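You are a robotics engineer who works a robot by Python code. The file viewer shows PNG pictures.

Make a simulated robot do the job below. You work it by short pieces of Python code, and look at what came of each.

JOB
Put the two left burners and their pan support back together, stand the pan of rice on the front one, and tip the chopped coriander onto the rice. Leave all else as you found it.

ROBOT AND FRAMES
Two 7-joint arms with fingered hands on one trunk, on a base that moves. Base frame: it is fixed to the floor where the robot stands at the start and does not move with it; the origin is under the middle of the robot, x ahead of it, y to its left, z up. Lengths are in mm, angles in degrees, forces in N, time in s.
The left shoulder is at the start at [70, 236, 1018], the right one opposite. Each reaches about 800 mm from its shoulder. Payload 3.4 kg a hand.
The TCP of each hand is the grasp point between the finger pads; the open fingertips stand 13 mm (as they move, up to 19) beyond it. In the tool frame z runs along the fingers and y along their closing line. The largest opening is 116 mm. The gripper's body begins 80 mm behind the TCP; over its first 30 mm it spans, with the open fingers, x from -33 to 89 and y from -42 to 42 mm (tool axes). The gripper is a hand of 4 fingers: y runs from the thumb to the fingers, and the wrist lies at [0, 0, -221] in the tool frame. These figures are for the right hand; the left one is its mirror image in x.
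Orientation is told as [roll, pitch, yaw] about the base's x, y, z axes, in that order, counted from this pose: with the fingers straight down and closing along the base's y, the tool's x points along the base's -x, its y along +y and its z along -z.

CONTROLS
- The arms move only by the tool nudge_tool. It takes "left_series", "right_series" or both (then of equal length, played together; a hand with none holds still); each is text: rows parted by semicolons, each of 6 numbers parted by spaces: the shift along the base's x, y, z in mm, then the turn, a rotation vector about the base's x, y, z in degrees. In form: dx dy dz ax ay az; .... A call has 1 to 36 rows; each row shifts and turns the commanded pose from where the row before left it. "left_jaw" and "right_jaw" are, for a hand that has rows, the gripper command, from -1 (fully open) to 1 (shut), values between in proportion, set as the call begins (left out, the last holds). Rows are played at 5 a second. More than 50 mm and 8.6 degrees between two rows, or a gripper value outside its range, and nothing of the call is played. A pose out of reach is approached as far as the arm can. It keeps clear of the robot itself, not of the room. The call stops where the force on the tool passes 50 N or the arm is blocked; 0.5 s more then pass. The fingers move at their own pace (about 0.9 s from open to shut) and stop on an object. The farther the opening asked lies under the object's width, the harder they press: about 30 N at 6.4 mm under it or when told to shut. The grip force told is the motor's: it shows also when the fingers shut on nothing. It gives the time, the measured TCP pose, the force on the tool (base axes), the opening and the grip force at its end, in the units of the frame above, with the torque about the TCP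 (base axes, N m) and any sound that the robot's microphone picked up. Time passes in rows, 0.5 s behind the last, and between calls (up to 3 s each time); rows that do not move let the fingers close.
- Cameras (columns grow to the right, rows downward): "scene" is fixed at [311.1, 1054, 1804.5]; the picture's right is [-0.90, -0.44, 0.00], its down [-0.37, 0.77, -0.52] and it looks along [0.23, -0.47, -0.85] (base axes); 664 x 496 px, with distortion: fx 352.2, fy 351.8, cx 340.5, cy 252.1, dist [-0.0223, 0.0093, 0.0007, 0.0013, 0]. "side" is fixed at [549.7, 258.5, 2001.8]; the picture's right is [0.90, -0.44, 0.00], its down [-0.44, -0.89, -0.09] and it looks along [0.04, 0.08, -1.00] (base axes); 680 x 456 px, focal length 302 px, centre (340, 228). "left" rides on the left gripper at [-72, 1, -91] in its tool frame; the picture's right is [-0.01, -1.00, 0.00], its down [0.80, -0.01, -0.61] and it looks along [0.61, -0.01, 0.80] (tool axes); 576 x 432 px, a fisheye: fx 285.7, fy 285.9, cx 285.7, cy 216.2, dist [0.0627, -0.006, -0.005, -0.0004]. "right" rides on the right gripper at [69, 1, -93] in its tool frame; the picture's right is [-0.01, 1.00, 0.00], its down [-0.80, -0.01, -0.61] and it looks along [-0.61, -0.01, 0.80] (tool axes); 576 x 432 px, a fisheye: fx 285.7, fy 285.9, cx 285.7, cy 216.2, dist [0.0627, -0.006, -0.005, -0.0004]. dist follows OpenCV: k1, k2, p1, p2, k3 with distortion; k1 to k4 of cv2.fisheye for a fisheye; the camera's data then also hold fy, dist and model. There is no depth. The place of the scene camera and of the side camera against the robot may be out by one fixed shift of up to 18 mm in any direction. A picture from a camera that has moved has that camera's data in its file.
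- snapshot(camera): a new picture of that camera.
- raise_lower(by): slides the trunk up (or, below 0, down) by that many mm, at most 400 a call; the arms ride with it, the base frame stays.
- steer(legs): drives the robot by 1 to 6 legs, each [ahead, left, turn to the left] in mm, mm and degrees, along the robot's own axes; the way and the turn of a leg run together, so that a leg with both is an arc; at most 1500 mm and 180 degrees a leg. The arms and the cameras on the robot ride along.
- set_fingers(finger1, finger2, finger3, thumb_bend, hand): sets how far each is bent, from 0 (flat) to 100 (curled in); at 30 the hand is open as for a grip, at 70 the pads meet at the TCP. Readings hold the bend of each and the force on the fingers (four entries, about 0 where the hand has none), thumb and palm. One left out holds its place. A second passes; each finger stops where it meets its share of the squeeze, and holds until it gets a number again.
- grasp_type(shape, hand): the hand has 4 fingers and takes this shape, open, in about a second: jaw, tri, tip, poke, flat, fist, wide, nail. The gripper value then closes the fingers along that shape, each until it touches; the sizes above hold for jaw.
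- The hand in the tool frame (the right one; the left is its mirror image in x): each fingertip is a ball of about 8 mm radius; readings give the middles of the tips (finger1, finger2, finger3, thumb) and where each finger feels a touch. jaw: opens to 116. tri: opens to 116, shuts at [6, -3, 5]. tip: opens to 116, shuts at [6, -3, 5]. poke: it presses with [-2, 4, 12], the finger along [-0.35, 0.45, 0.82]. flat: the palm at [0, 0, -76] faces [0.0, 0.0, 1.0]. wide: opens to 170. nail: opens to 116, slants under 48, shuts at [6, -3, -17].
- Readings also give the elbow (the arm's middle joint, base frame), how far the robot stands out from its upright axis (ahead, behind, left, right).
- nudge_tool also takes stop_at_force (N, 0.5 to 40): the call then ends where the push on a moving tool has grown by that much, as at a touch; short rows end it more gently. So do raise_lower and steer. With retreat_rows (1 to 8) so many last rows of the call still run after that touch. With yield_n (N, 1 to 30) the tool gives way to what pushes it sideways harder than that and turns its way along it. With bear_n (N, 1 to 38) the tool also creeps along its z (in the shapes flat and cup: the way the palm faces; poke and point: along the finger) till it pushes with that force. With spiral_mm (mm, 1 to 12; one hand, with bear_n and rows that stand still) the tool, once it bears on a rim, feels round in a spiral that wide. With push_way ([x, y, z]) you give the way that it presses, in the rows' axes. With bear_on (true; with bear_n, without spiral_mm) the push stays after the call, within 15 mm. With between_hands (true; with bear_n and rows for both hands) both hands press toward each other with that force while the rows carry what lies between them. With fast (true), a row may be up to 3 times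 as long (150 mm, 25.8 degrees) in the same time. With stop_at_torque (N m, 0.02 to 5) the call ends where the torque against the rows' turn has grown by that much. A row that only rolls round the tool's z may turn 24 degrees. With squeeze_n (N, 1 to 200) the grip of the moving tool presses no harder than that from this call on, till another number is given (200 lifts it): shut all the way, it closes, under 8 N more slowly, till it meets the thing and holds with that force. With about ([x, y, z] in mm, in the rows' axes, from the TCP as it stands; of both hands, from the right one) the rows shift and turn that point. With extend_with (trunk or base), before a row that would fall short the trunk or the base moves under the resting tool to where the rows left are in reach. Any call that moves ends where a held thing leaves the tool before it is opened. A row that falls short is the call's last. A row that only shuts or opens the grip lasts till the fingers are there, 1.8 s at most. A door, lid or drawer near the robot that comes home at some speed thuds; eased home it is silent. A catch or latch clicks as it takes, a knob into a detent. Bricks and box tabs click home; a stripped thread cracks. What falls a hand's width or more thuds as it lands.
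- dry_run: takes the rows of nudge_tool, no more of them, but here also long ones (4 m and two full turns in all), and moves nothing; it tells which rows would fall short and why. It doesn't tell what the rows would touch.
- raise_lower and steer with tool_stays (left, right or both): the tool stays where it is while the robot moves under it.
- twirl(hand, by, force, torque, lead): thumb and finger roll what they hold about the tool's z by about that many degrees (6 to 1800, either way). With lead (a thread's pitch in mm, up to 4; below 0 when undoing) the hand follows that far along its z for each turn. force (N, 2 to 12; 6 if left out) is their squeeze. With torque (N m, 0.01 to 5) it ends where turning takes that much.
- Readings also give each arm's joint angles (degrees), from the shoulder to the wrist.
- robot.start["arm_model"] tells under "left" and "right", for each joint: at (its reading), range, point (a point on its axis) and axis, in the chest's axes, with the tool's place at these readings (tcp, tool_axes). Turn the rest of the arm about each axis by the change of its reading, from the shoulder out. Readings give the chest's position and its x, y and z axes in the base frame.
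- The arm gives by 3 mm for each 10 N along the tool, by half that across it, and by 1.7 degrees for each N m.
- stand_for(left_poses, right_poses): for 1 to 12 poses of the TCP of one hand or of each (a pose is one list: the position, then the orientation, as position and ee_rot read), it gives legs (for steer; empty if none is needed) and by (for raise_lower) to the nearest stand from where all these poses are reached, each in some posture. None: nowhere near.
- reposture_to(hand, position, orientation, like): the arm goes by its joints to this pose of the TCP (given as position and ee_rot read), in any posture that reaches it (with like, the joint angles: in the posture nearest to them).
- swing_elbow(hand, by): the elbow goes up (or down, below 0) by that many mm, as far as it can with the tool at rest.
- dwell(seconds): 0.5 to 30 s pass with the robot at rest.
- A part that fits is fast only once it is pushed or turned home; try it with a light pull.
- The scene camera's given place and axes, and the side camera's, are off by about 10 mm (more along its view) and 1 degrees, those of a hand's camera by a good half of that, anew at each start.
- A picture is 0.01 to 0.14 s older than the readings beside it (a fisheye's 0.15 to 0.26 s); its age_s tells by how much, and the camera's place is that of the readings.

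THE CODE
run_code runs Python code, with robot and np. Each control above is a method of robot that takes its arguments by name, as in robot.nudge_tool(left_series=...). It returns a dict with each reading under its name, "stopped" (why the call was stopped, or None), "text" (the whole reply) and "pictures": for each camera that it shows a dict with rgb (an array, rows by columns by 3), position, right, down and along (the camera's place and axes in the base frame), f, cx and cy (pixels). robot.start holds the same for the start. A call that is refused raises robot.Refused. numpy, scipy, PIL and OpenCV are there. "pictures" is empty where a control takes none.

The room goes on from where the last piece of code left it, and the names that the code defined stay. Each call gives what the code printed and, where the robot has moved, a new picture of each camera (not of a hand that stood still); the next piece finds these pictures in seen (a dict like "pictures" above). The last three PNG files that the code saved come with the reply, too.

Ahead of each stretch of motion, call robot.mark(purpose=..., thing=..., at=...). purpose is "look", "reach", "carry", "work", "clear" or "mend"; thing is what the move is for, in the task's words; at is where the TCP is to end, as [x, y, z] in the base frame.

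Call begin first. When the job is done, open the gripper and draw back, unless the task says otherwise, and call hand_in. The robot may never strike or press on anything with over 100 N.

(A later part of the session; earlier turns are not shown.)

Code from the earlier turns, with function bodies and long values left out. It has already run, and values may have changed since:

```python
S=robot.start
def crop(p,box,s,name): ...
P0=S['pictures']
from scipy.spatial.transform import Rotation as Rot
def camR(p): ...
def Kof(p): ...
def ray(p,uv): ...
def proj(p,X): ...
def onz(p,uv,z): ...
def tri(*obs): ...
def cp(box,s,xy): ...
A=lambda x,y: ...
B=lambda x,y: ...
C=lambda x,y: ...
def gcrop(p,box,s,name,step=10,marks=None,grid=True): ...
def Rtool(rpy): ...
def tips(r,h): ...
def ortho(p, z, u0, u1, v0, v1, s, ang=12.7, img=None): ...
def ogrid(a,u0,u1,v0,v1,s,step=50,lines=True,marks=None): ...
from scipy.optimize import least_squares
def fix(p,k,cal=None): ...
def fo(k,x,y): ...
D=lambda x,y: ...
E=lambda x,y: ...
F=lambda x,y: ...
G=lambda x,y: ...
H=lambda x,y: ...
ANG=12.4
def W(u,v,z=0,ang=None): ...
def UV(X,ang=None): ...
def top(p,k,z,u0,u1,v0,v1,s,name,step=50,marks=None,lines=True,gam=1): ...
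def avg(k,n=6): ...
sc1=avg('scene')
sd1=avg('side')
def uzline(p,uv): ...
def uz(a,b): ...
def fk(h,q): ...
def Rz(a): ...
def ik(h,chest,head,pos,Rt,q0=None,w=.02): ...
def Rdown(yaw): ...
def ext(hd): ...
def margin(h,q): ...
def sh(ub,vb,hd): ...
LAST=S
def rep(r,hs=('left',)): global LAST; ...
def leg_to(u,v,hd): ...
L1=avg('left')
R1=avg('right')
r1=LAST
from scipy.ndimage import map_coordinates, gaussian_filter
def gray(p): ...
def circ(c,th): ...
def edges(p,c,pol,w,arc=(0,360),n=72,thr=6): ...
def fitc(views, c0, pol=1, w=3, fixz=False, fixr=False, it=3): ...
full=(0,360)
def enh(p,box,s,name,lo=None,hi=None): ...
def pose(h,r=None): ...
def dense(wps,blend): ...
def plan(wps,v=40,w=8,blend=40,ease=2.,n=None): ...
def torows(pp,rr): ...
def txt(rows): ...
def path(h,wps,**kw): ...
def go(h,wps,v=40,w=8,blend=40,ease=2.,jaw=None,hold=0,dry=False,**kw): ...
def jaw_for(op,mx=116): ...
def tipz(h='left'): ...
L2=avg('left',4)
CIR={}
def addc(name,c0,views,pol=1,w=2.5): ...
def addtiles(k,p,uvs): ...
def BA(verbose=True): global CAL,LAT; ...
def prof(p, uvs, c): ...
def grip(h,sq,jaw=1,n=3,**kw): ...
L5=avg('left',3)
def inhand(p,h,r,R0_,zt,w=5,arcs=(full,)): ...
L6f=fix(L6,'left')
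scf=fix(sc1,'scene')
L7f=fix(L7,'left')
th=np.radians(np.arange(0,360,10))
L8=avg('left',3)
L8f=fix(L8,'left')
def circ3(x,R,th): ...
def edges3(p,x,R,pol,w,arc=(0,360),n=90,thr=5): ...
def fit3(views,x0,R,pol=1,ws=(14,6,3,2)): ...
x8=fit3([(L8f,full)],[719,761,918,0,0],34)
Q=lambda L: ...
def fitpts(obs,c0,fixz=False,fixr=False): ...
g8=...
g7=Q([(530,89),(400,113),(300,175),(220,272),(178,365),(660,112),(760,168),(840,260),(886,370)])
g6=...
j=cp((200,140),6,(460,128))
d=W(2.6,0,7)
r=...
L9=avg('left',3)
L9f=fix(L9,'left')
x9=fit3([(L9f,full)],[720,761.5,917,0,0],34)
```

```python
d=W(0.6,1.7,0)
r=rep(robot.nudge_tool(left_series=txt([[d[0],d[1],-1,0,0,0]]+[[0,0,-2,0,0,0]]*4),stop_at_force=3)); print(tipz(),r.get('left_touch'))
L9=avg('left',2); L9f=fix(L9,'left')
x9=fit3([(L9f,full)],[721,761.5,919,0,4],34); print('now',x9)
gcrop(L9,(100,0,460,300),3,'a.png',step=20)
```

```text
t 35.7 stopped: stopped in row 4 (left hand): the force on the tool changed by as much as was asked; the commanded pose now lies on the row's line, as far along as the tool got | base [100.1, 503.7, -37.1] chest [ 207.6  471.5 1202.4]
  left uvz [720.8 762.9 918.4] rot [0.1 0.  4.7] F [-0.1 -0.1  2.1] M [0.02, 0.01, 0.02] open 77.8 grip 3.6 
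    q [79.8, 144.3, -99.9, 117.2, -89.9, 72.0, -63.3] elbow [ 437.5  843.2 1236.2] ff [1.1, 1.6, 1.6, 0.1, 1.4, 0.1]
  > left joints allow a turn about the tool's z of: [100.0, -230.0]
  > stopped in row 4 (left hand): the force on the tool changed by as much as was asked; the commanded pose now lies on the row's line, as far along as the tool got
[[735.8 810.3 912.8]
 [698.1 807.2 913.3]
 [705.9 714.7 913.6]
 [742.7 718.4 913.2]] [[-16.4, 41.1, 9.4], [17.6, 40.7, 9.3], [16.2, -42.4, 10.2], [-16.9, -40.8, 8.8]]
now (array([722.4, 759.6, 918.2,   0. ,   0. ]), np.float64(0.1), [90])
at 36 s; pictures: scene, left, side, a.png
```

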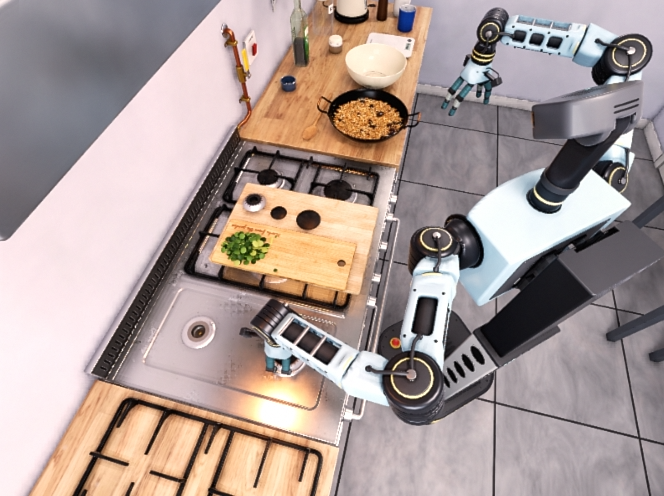

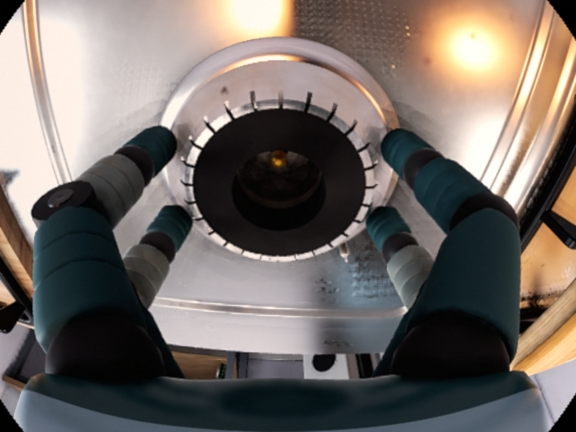

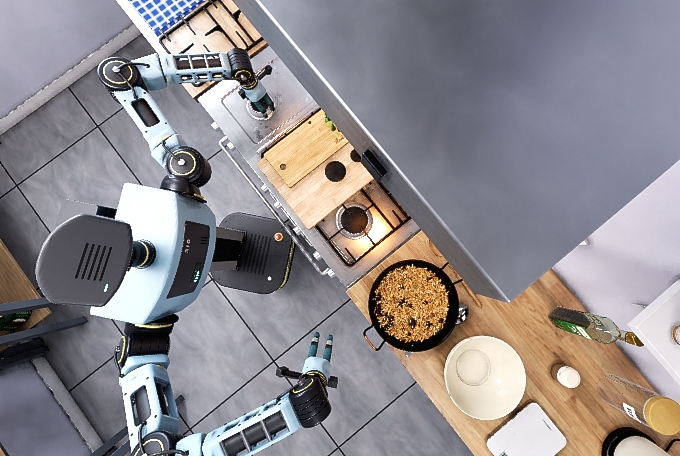

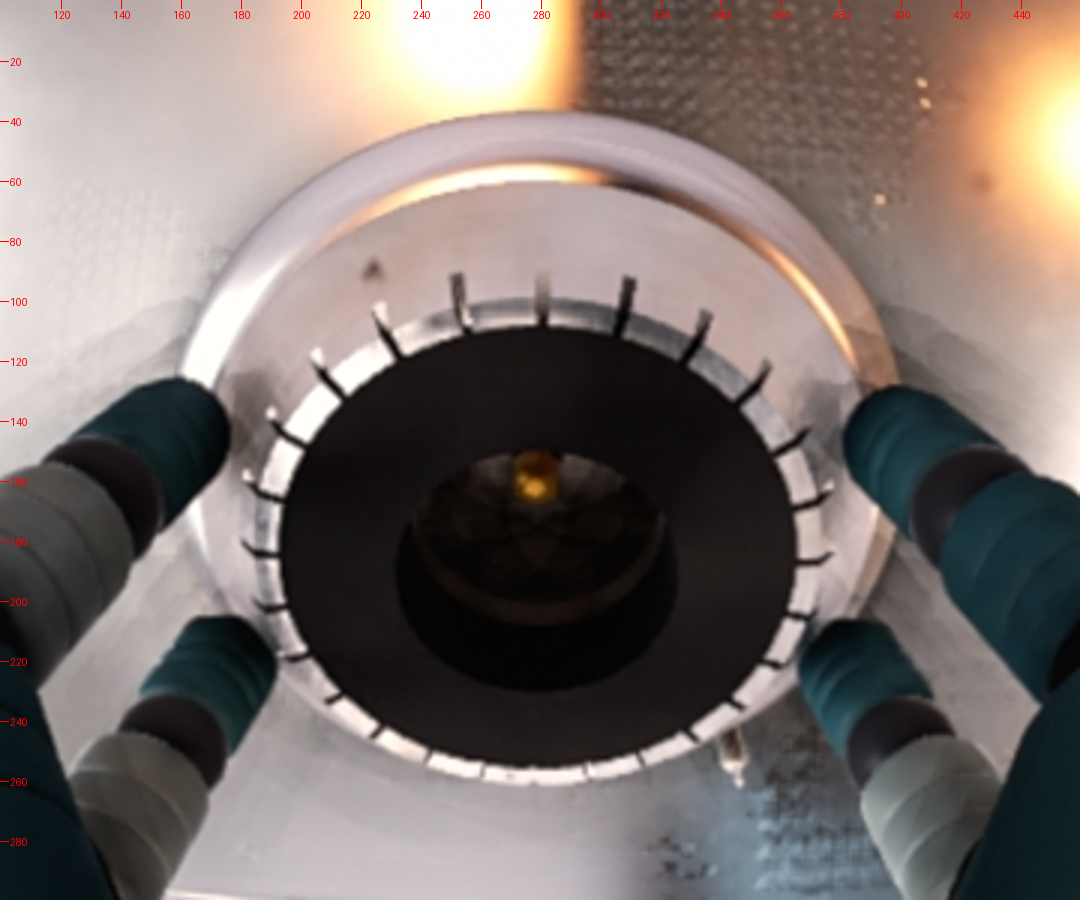

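```python
g9=Q([(550,109),(420,128),(320,182),(240,262),(186,362),(680,135),(780,195),(850,275),(897,380)])
print('flange',fitpts([(L9f,g9)],[718.8,761.3,896.2,57.1],fixz=True,fixr=True))
print('flange',fitpts([(L8f,g8)],[718.8,761.3,896.2,57.1],fixz=True,fixr=True))
print('jet',UV(onz(L9f,cp((100,0),3,(535,485)),883.4)))
print('right front cap',fitc([(fix(L1,'left'),(100,235)),(fix(sd1,'side'),full),(fix(R1,'right'),(170,300))],[718,205,922,46],1,4))
print('small cap',CIR['capS'],'big',CIR['capB'])
print('small crown',fitc([(fix(sc1,'scene'),full)],[945,358,977.5,23],1,3,fixz=True))
print(UV(LAST['left_position']),UV(L9['position']))
```

```text
flange (array([721. , 759.2, 896.2,  57.1]), array([ 0.5,  0.4, -0.3, -0.7, -0.2,  0.4, -0. , -0.5, -0.4, -0. , -0. ]))
flange (array([718.9, 761.4, 896.2,  57.1]), array([ 0.8,  0.7, -0.1, -0.8, -1. , -0.8,  0.5,  0.2, -0.5, -0.4, -0.7, -0.9, -0. , -0. ]))
jet [719.1 759.9 883.4]
right front cap (array([717.3, 204.4, 919.6,  48.7]), np.float64(0.19), [58, 72, 67])
small cap [864.2 372.5 960.1  25.7] big [768.6 375.5 960.1  37.6]
small crown (array([948.8, 354. , 977.5,  23.5]), np.float64(0.11), [72])
[720.8 762.9 918.4] [ 793.1  767.6 1009.3]
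at 36 s; pictures: none, as the robot has not moved
```

```python
robot.mark(purpose='reach',thing='large burner cap',at=W(768.6,375.5,969).tolist())
r=go('left',[(720.8,762.9,1010,0),(745,560,1025,-45),(768.6,375.5,1025,-85),(768.6,375.5,990,-85)],blend=45,jaw=jaw_for(84))
L10=avg('left',3); L10f=fix(L10,'left'); x=fit3([(L10f,full)],[768.6,375.5,960.1,0,0],37.6,ws=(6,3,2)); print(x); print(fitc([(L10f,(0,180))],CIR['capB'],1,5,fixz=True))
gcrop(L10,(60,0,460,300),3,'a.png',step=20)
sc3=avg('scene'); gcrop(sc3,(170,305,320,385),8,'b.png'); print(fit3([(fix(sc3,'scene'),full),(fix(avg('side'),'side'),full)],[720,761,918,0,0],34,ws=(2,2)))
```

```text
t 39.7 stopped: None | base [100.1, 503.7, -37.2] chest [ 208.2  470.9 1205.3]
  left uvz [767.  375.8 988.1] rot [ -0.3  -0.3 -84.7] F [ 1.   0.2 -0.2] M [0.05, -0.01, -0.01] open 84.3 grip 0.0 
    q [77.9, 77.1, -75.3, 108.1, -91.4, 93.1, -94.3] elbow [ 685.3  670.6 1197.2] ff [0.0, 0.1, 0.0, 0.0, 0.0, 0.2]
  > left joints allow a turn about the tool's z of: [70.0, -260.0]
(array([769.7, 376.7, 956.7,   0.5,  -0.5]), np.float64(0.1), [90])
(array([770. , 375.3, 960.1,  36.5]), np.float64(0.08), [71])
(array([718.9, 760.8, 917.2,   0.2,  -0.6]), np.float64(0.1), [90, 45])
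at 40 s; pictures: scene, left, side, a.png, b.png
```

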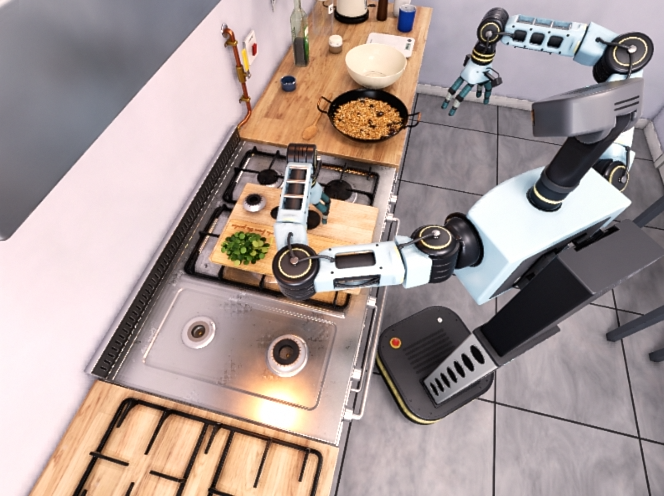

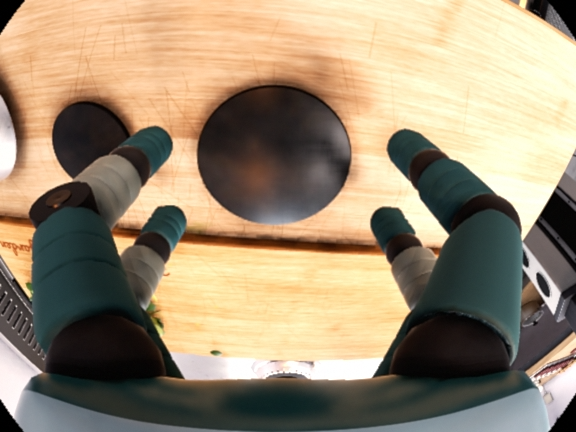

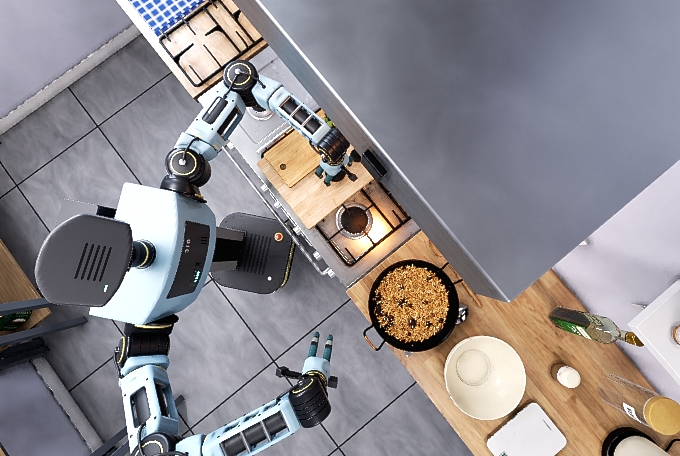

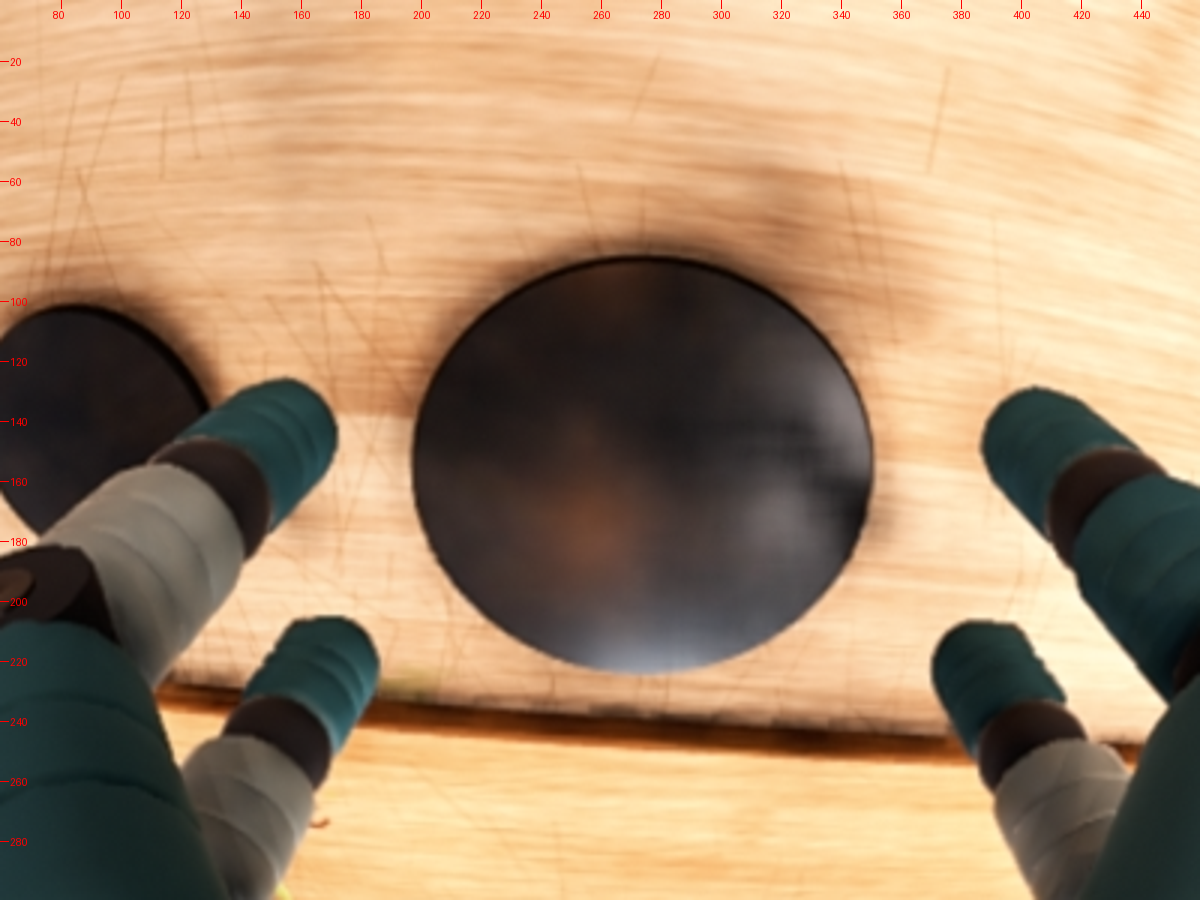

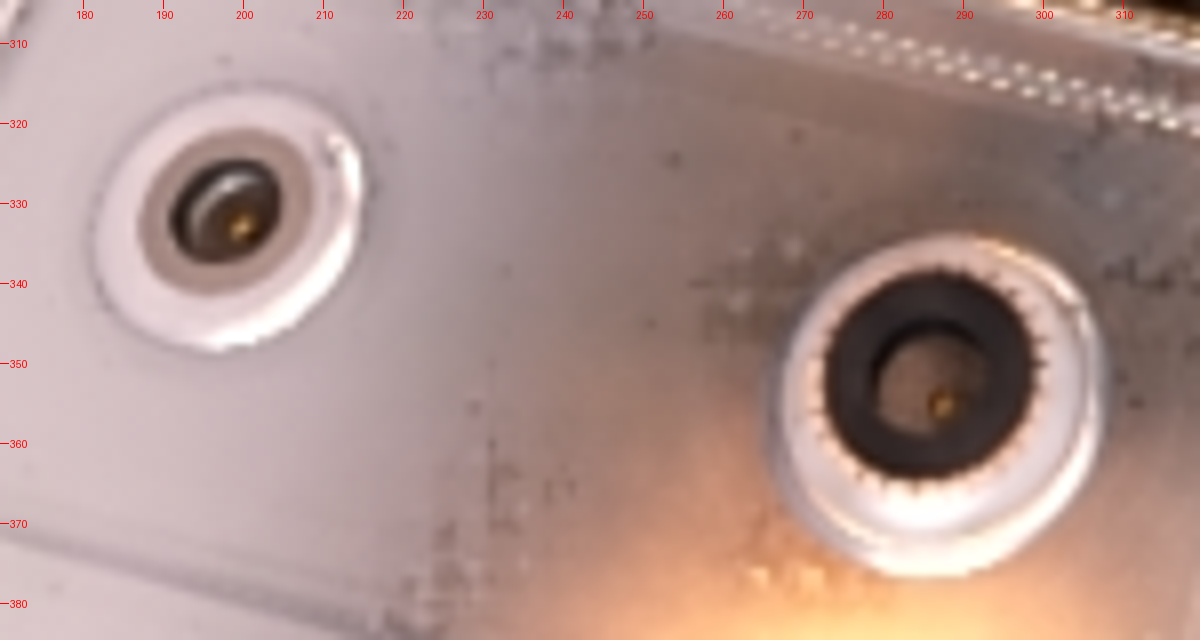

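```python
def relto(p,h,X):
    # a point measured in picture p, as an offset from the TCP of that same picture (frees it of the reading's noise)
    R=camR(p)
    return X-(np.array(p['position'])-pose(h)[1]@MOUNT[h])
MOUNT={h:pose(h,S)[1].T@(P0[h]['position']-pose(h,S)[0]) for h in('left','right')}
ms=[]
for p,r_ in [(L1,r1),(L10,LAST)]: print(pose('left',r_)[1].T@(p['position']-pose('left',r_)[0]))
print(MOUNT)
MOUNT={'left':np.array([-72.,1,-91]),'right':np.array([69.,1,-93])}
d=relto(L10,'left',W(769.9,375.7,960)); print(UV(d))
r=rep(robot.nudge_tool(left_series=txt([[d[0]/2,d[1]/2,-5,0,0,0]]*2+[[0,0,-5,0,0,0]]+[[0,0,-2,0,0,0]]*5),stop_at_force=2.5)); print(tipz(),r.get('left_touch'))
r=rep(robot.nudge_tool(left_series=txt([[0]*6]*3),left_jaw=1,squeeze_n=5,bear_n=3)); print(tipz(),r['left_fingertips'],r.get('left_touch'))
```

```text
[-71.    1.7 -90.2]
[-72.7   2.4 -90.3]
{'left': array([-71. ,   2.2, -91.6]), 'right': array([ 69.4,   0.3, -93.4])}
[  1.5   0.5 -27.4]
t 41.8 stopped: stopped in row 8 (left hand): the force on the tool changed by as much as was asked; the commanded pose now lies on the row's line, as far along as the tool got | base [100.1, 503.7, -37.1] chest [ 208.5  470.7 1205.2]
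  left uvz [769.1 375.8 970.4] rot [ -0.3  -0.3 -84.7] F [-0.9 -0.  -0.1] M [0.04, 0.02, -0.01] open 83.5 grip 0.0 
    q [75.7, 77.3, -76.3, 107.8, -92.9, 90.3, -94.7] elbow [ 686.3  674.8 1191. ] ff [0.0, 0.0, 0.1, 0.0, 0.0, 0.0]
  > left joints allow a turn about the tool's z of: [70.0, -260.0]
  > stopped in row 8 (left hand): the force on the tool changed by as much as was asked; the commanded pose now lies on the row's line, as far along as the tool got
[[820.6 361.5 966.3]
 [817.3 399.4 965.5]
 [717.6 390.1 966.2]
 [720.4 352.7 966. ]] None
t 43.9 stopped: None | base [100.1, 503.7, -37.2] chest [ 208.   470.7 1205.3]
  left uvz [768.7 375.7 969.9] rot [ -0.2  -0.3 -84.7] F [ 0.5 -0.3  3.8] M [0.06, -0.06, -0.04] open 60.5 grip 5.2 
    q [75.7, 77.3, -76.2, 107.9, -92.9, 90.3, -94.7] elbow [ 686.3  674.8 1191. ] ff [5.4, 5.5, 5.2, 0.0, 4.2, 0.0]
  > left joints allow a turn about the tool's z of: [70.0, -260.0]
[[809.5 360.6 965.4]
 [807.2 398.  965. ]
 [728.9 391.1 964.4]
 [733.5 353.7 964.5]] [[-18.8, 39.2, 4.5], [18.7, 40.4, 4.7], [19.0, -38.2, 5.5], [-18.6, -37.1, 5.6]] [[-15.4, 33.1, 5.2], [17.2, 38.6, 8.6], [17.2, -34.4, 6.0], [-15.0, -31.7, 5.9]]
at 44 s; pictures: scene, left, side
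```

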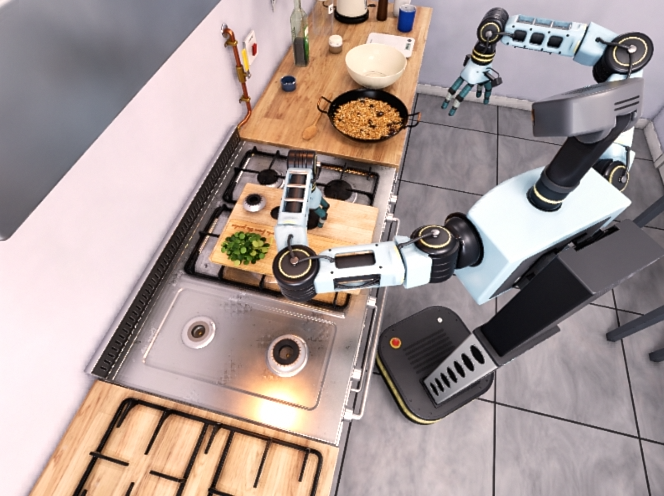

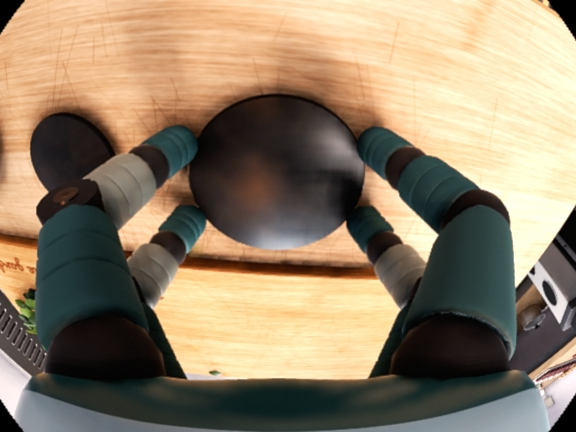

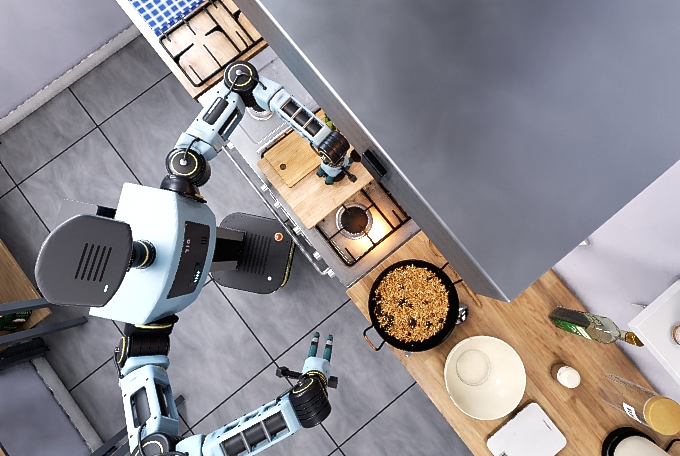

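```python
robot.mark(purpose='carry',thing='large burner cap',at=W(719,761,930).tolist())
r=rep(robot.nudge_tool(left_series='0 0 4 0 0 0; 0 0 8 0 0 0; 0 0 8 0 0 0; 0 0 6 0 0 0')); print(r['left_fingertips'],r.get('left_touch'))
if r['stopped'] is None and r['left_opening']>58 and max(t[2] for t in r['left_touch'])<7.5:
    r=go('left',[(765,400,1010,-80),(740,600,1005,-45),(719,761,985,-20),(719,761,950,-20)],blend=35,v=32,ease=3)
    print(r['left_fingertips'],r.get('left_touch'))
    L11=avg('left',3); gcrop(L11,(100,0,460,300),3,'a.png',step=20)
```

```text
t 45.3 stopped: None | base [100.1, 503.7, -37.2] chest [ 208.5  470.8 1205.3]
  left uvz [769.6 375.8 993.5] rot [ -0.2  -0.4 -84.7] F [ 0.2  0.6 -1.3] M [-0.05, 0.02, -0.02] open 60.5 grip 5.2 
    q [77.7, 77.2, -74.2, 107.7, -91.2, 94.0, -94.7] elbow [ 686.1  673.9 1194.4] ff [4.8, 3.9, 4.2, 0.0, 4.0, 0.0]
  > left joints allow a turn about the tool's z of: [70.0, -260.0]
[[-18.8, 39.2, 4.5], [18.5, 40.3, 4.6], [19.0, -38.2, 5.5], [-18.6, -37.1, 5.6]] [[-16.5, 32.9, 4.3], [15.3, 35.5, 5.1], [15.9, -32.7, 5.9], [-14.9, -31.7, 5.8]]
t 49.3 stopped: stopped in row 17 (left hand): the held thing left the tool; the commanded pose is now the measured one | base [100.1, 503.7, -37.1] chest [ 207.5  472.  1207.9]
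  left uvz [718.7 762.5 959.7] rot [ -0.2   0.3 -20.1] F [-0.2 -0.1  0.4] M [0.02, -0.01, 0.03] open 32.6 grip 0.0 
    q [73.7, 146.1, -92.5, 118.3, -83.2, 73.7, -89.3] elbow [ 433.7  839.6 1267.2] ff [0.0, 0.1, 0.0, 0.0, 0.1, 0.0]
  > left joints allow a turn about the tool's z of: [80.0, -270.0]
  > stopped in row 17 (left hand): the held thing left the tool; the commanded pose is now the measured one
[[-18.7, 24.0, 5.6], [19.5, 26.3, 4.9], [19.5, -24.1, 4.9], [-19.1, -25.3, 5.2]] None
at 50 s; pictures: scene, left, side, a.png
```

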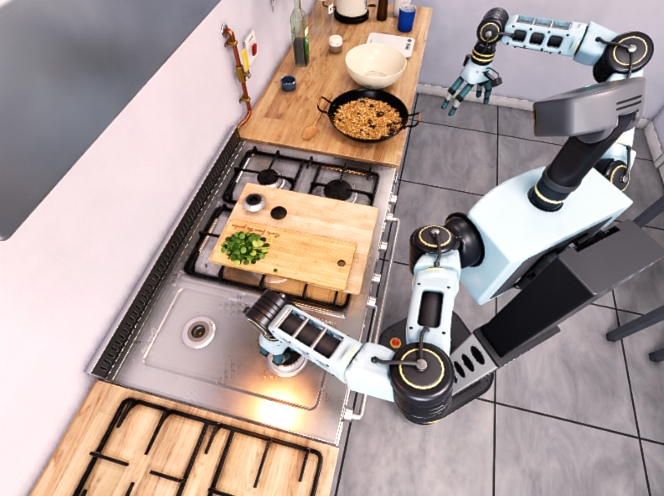

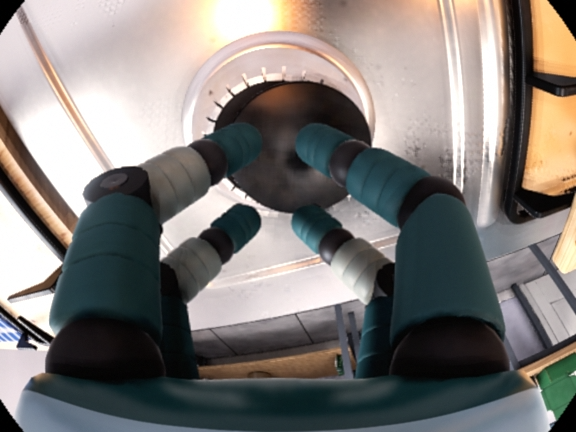

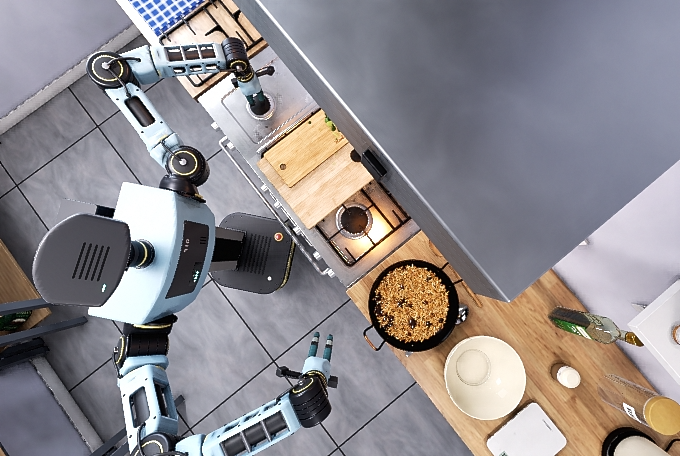

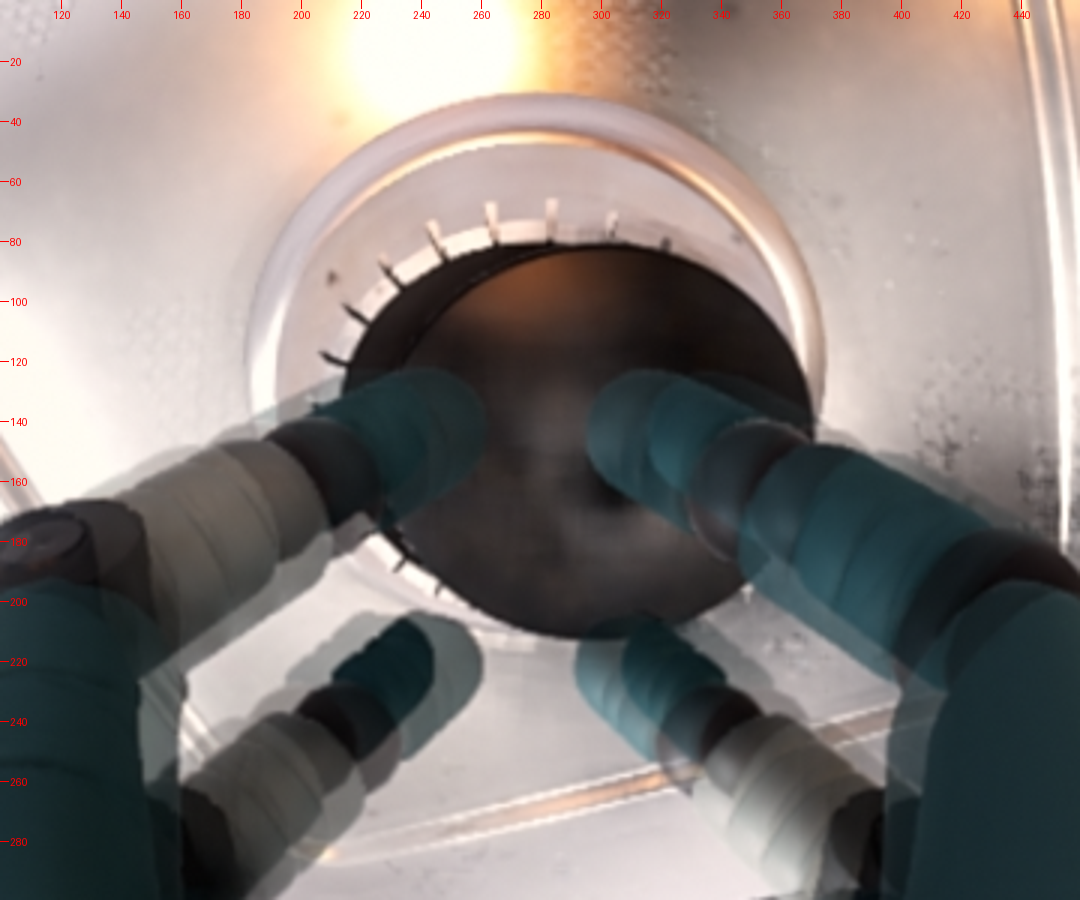

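```python
L12=avg('left',3); L12f=fix(L12,'left'); sd4=avg('side'); sc4=avg('scene')
x=fit3([(L12f,(-130,30)),(L12f,(130,190))],[716,752,923,0,0],37,ws=(10,6,3,2)); print('cap',x)
Q=lambda L:[cp((100,0),3,x) for x in L]
print('flange',fitpts([(L12f,Q([(540,93),(440,108),(350,155),(280,235),(250,330),(250,400),(640,110),(730,160),(795,240),(826,340)]))],[718.8,761.3,896.2,57.1],fixz=True,fixr=True))
print('crown',fitc([(L12f,(-10,50)),(L12f,(110,135))],[719,761,917.5,34],1,4,fixz=True,fixr=True))
gcrop(L12,(150,20,400,240),5,'a.png',step=20,marks=proj(L12f,circ3(x[0],37,th)))
gcrop(sc4,(255,325,320,385),12,'b.png')
```

```text
cap (array([714.1, 751.6, 921.2,  -0.4,   1.4]), np.float64(0.12), [53, 50])
flange (array([718.7, 761. , 896.2,  57.1]), array([-0.1,  0. ,  0.2,  0.2, -0.4, -0.5,  0. ,  0.1, -0.2, -0.4, -0. , -0. ]))
crown (array([720.1, 760.6, 917.5,  34. ]), np.float64(0.14), [72, 61])
at 50 s; pictures: a.png, b.png
```

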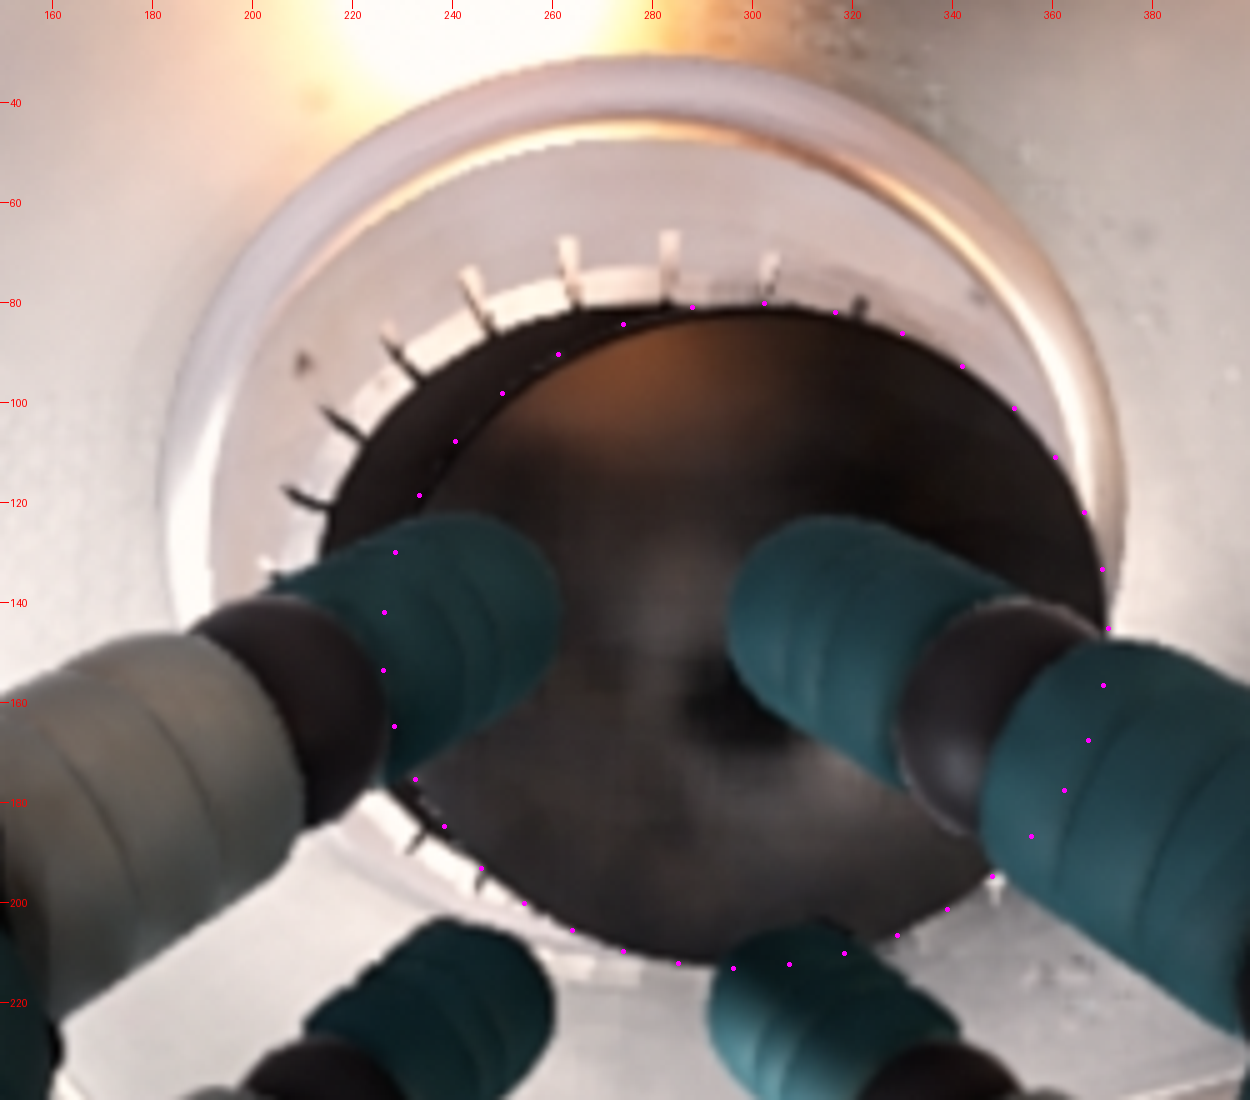

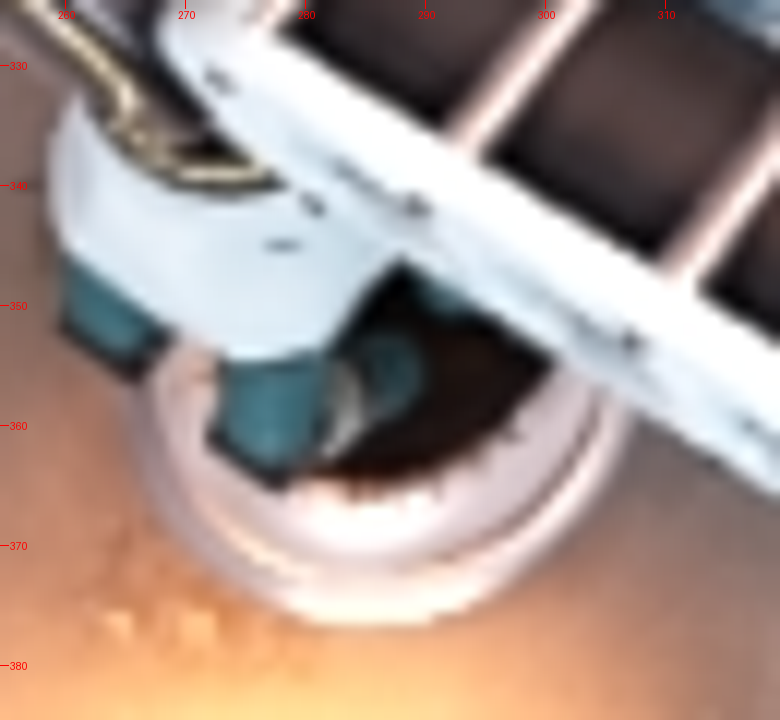

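```python
robot.mark(purpose='mend',thing='large burner cap',at=W(720,760.7,929.5).tolist())
d=relto(L12,'left',W(719.8,760.7,929.5)); print(UV(d))
rows=[[0]*6]+[list(d*k)+[0,0,0] for k in (.12,.25,.25,.25,.13)]
r=rep(robot.nudge_tool(left_series=txt(rows),left_jaw=jaw_for(97))); print(tipz(),r.get('left_touch'))
r=rep(robot.nudge_tool(left_series=txt([[0]*6]*3),left_jaw=jaw_for(58),squeeze_n=3)); print(tipz(),r.get('left_touch'))
L13=avg('left',3); L13f=fix(L13,'left')
x=fit3([(L13f,full)],[719,760,921,0,0],37,ws=(10,6,3,2)); print('cap',x)
gcrop(L13,(130,10,430,290),4,'a.png',step=20)
```

```text
[  1.1  -1.4 -30.2]
t 52.5 stopped: None | base [100.1, 503.7, -37.1] chest [ 206.6  472.2 1209.2]
  left uvz [720.4 761.5 931.1] rot [ -0.2   0.3 -20.1] F [ 0.3  0.3 -0.3] M [0.02, -0.0, -0.03] open 96.7 grip 0.1 
    q [75.5, 143.8, -98.2, 117.2, -86.8, 70.0, -88.2] elbow [ 446.3  839.6 1254.1] ff [0.0, 0.0, 0.1, 0.1, 0.0, 0.1]
  > left joints allow a turn about the tool's z of: [80.0, -260.0]
[[757.5 807.3 926.1]
 [722.1 820.6 926.4]
 [683.6 715.2 926.6]
 [718.7 702.4 925.9]] None
t 53.9 stopped: None | base [100.1, 503.7, -37.1] chest [ 206.5  472.4 1209.2]
  left uvz [720.4 761.7 931.4] rot [ -0.2   0.3 -20.1] F [1.  1.3 1.1] M [0.0, -0.03, -0.01] open 62.3 grip 3.5 
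    q [75.5, 143.8, -98.2, 117.2, -86.8, 70.0, -88.3] elbow [ 446.3  839.6 1254.1] ff [0.8, 2.5, 0.0, 0.0, 2.9, 0.1]
  > left joints allow a turn about the tool's z of: [80.0, -260.0]
[[751.  790.2 925.9]
 [715.8 805.4 926.7]
 [687.8 727.6 926.4]
 [725.5 719.1 926.3]] [[-16.6, 30.6, 7.9], [16.6, 33.6, 8.1], None, [-16.0, -33.4, 7.9]]
cap (array([717. , 759.8, 916.7,   0.5,   1.6]), np.float64(0.12), [78])
at 54 s; pictures: scene, left, side, a.png
```

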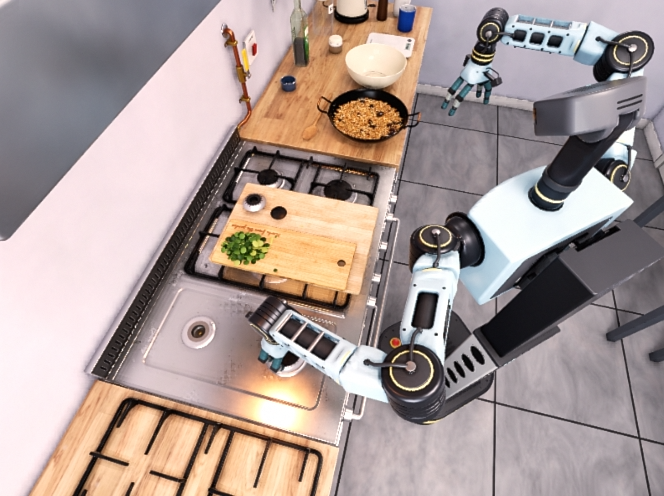

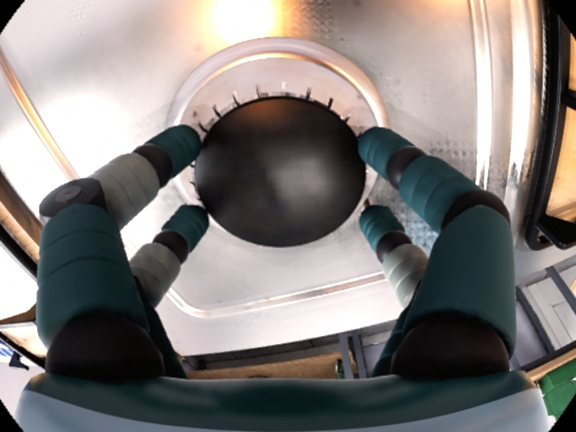

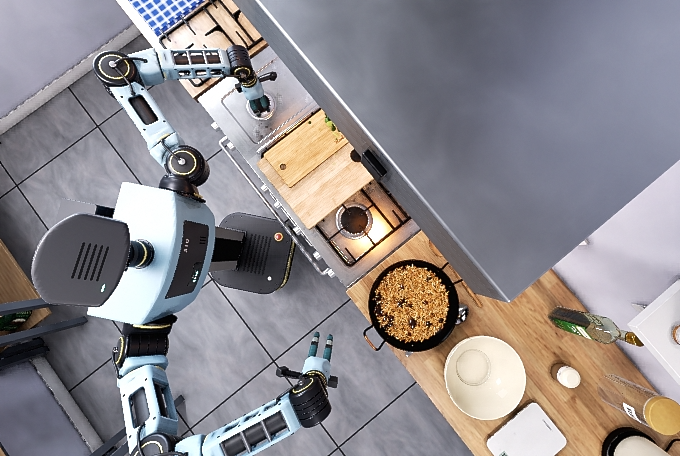

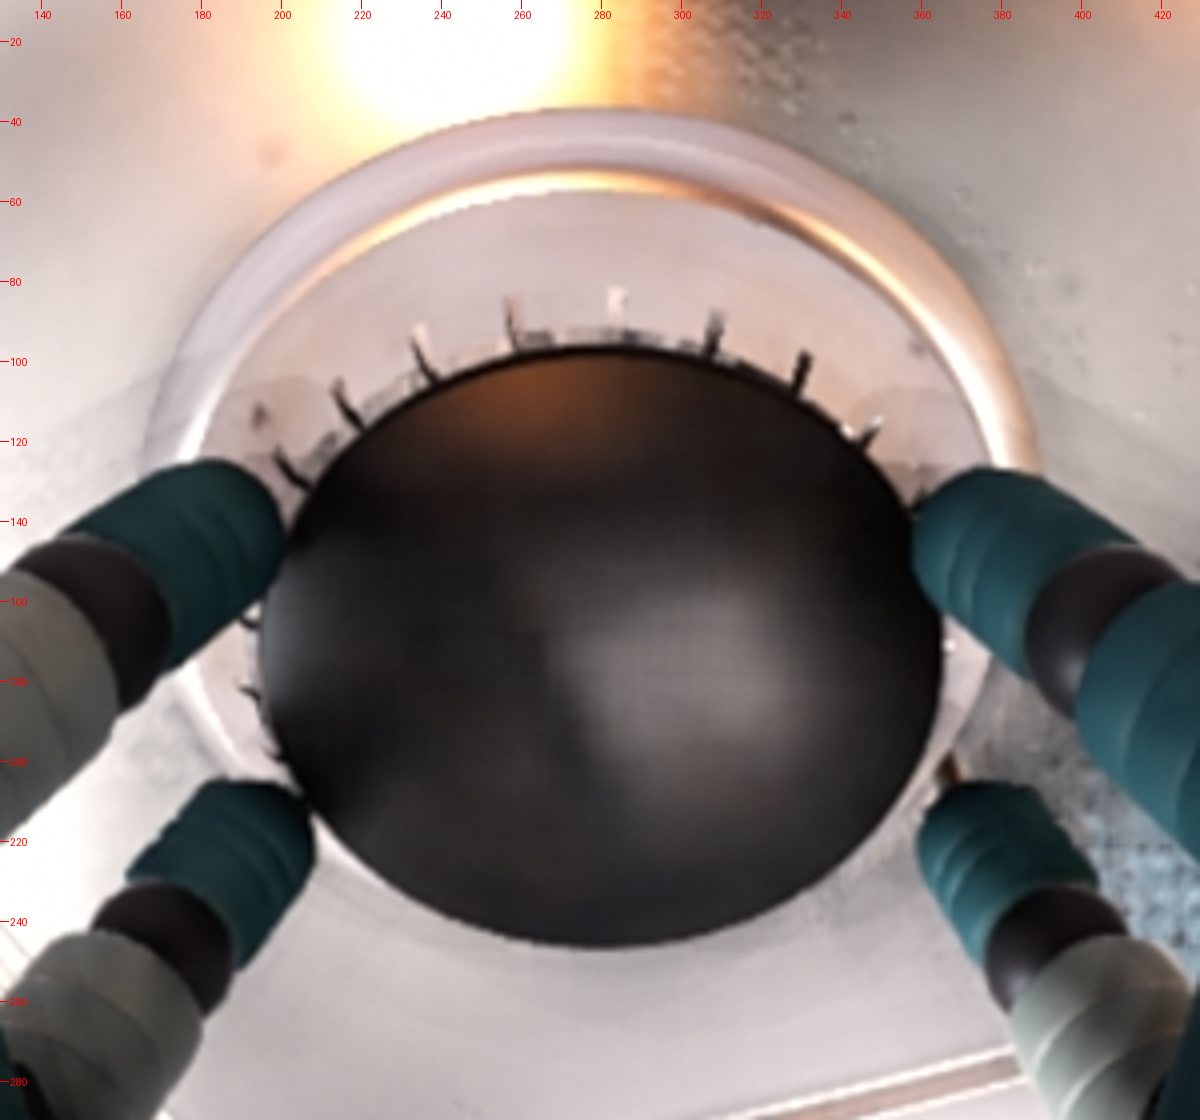

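```python
Q=lambda L:[cp((130,10),4,x) for x in L]
print('flange',fitpts([(L13f,Q([(600,106),(470,122),(340,175),(235,265),(170,365),(143,455),(740,122),(860,180),(960,275),(1020,380),(1042,465)]))],[718.8,761.3,896.2,57.1],fixz=True,fixr=True))
print('slots',fitpts([(L13f,Q([(617,286),(512,295),(416,325),(335,379),(275,449),(716,310),(806,351),(880,420),(243,618),(241,677)]))],[718.8,761.3,913.5,40.1],fixr=True))
print('cap',fitc([(L13f,(-70,30)),(L13f,(100,220))],[718,760,919,37],1,4,fixr=True), fitc([(L13f,(-70,30)),(L13f,(100,220))],[718,760,919,36.5],1,4,fixr=True))
print('cap before',fitc([(L12f,(-130,-20)),(L12f,(130,190))],[714,751,921,36.5],1,4,fixr=True))
print('cap on board',fitc([(L10f,full)],[770,375,960,36.5],1,4,fixr=True))
print(UV(L13f['position']),UV(L12f['position']),UV(L10f['position']))
```

```text
flange (array([717.7, 760.8, 896.2,  57.1]), array([ 0. , -0.1,  0. , -0.2, -0.2, -0.4,  0.6,  0.4, -0.1, -0.4, -0.7, -0. , -0. ]))
slots (array([718.4, 760.8, 909.1,  40.1]), array([ 0.1, -0.2,  0.1,  0.2,  0.3, -0.3,  0.1,  0.1, -0.9,  0.5, -0. , -0. ]))
cap (array([717.5, 759.6, 918.2,  37. ]), np.float64(0.28), [65, 72]) (array([718.3, 759.3, 919.5,  36.5]), np.float64(0.28), [65, 72])
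cap before (array([715.3, 751.6, 923.8,  36.5]), np.float64(0.14), [54, 40])
cap on board (array([769.9, 374.8, 960.5,  36.5]), np.float64(0.15), [71])
[ 777.   738.6 1021. ] [ 776.9  739.9 1052.2] [ 773.3  314.1 1080.6]
at 54 s; pictures: none, as the robot has not moved
```

```python
robot.mark(purpose='reach',thing='small burner crown',at=W(948.8,354,969.5).tolist())
r=go('left',[(720.4,761.7,1030,-20),(830,540,1045,-28),(948.8,354,1045,-35),(948.8,354,1003,-35)],blend=45,jaw=jaw_for(80))
L14=avg('left',3); L14f=fix(L14,'left'); print(fitc([(L14f,full)],[948.8,354,977.5,23.5],1,6,fixz=True)); print(fitc([(L14f,full),(fix(sc1,'scene'),full)],[948.8,354,977.5,23.5],1,6))
gcrop(L14,(60,0,460,300),3,'a.png',step=20)
sc3=avg('scene'); gcrop(sc3,(170,305,320,385),8,'b.png')
```

```text
t 58.8 stopped: None | base [100.1, 503.7, -37.2] chest [ 208.6  470.  1206.8]
  left uvz [ 948.6  354.2 1000.8] rot [  0.1   0.  -35. ] F [-0.2  0.   0.5] M [0.02, 0.03, 0.05] open 81.2 grip 0.1 
    q [82.2, 48.7, -67.1, 43.5, -106.1, 97.6, -82.5] elbow [ 704.7  539.7 1196.4] ff [0.0, 0.0, 0.0, 0.0, 0.0, 0.1]
  > left joints allow a turn about the tool's z of: [90.0, -250.0]
(array([948.6, 355.4, 977.5,  22.2]), np.float64(0.12), [72])
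(array([948.7, 355.3, 977.7,  22.2]), np.float64(0.22), [72, 72])
at 59 s; pictures: scene, left, side, a.png, b.png
```

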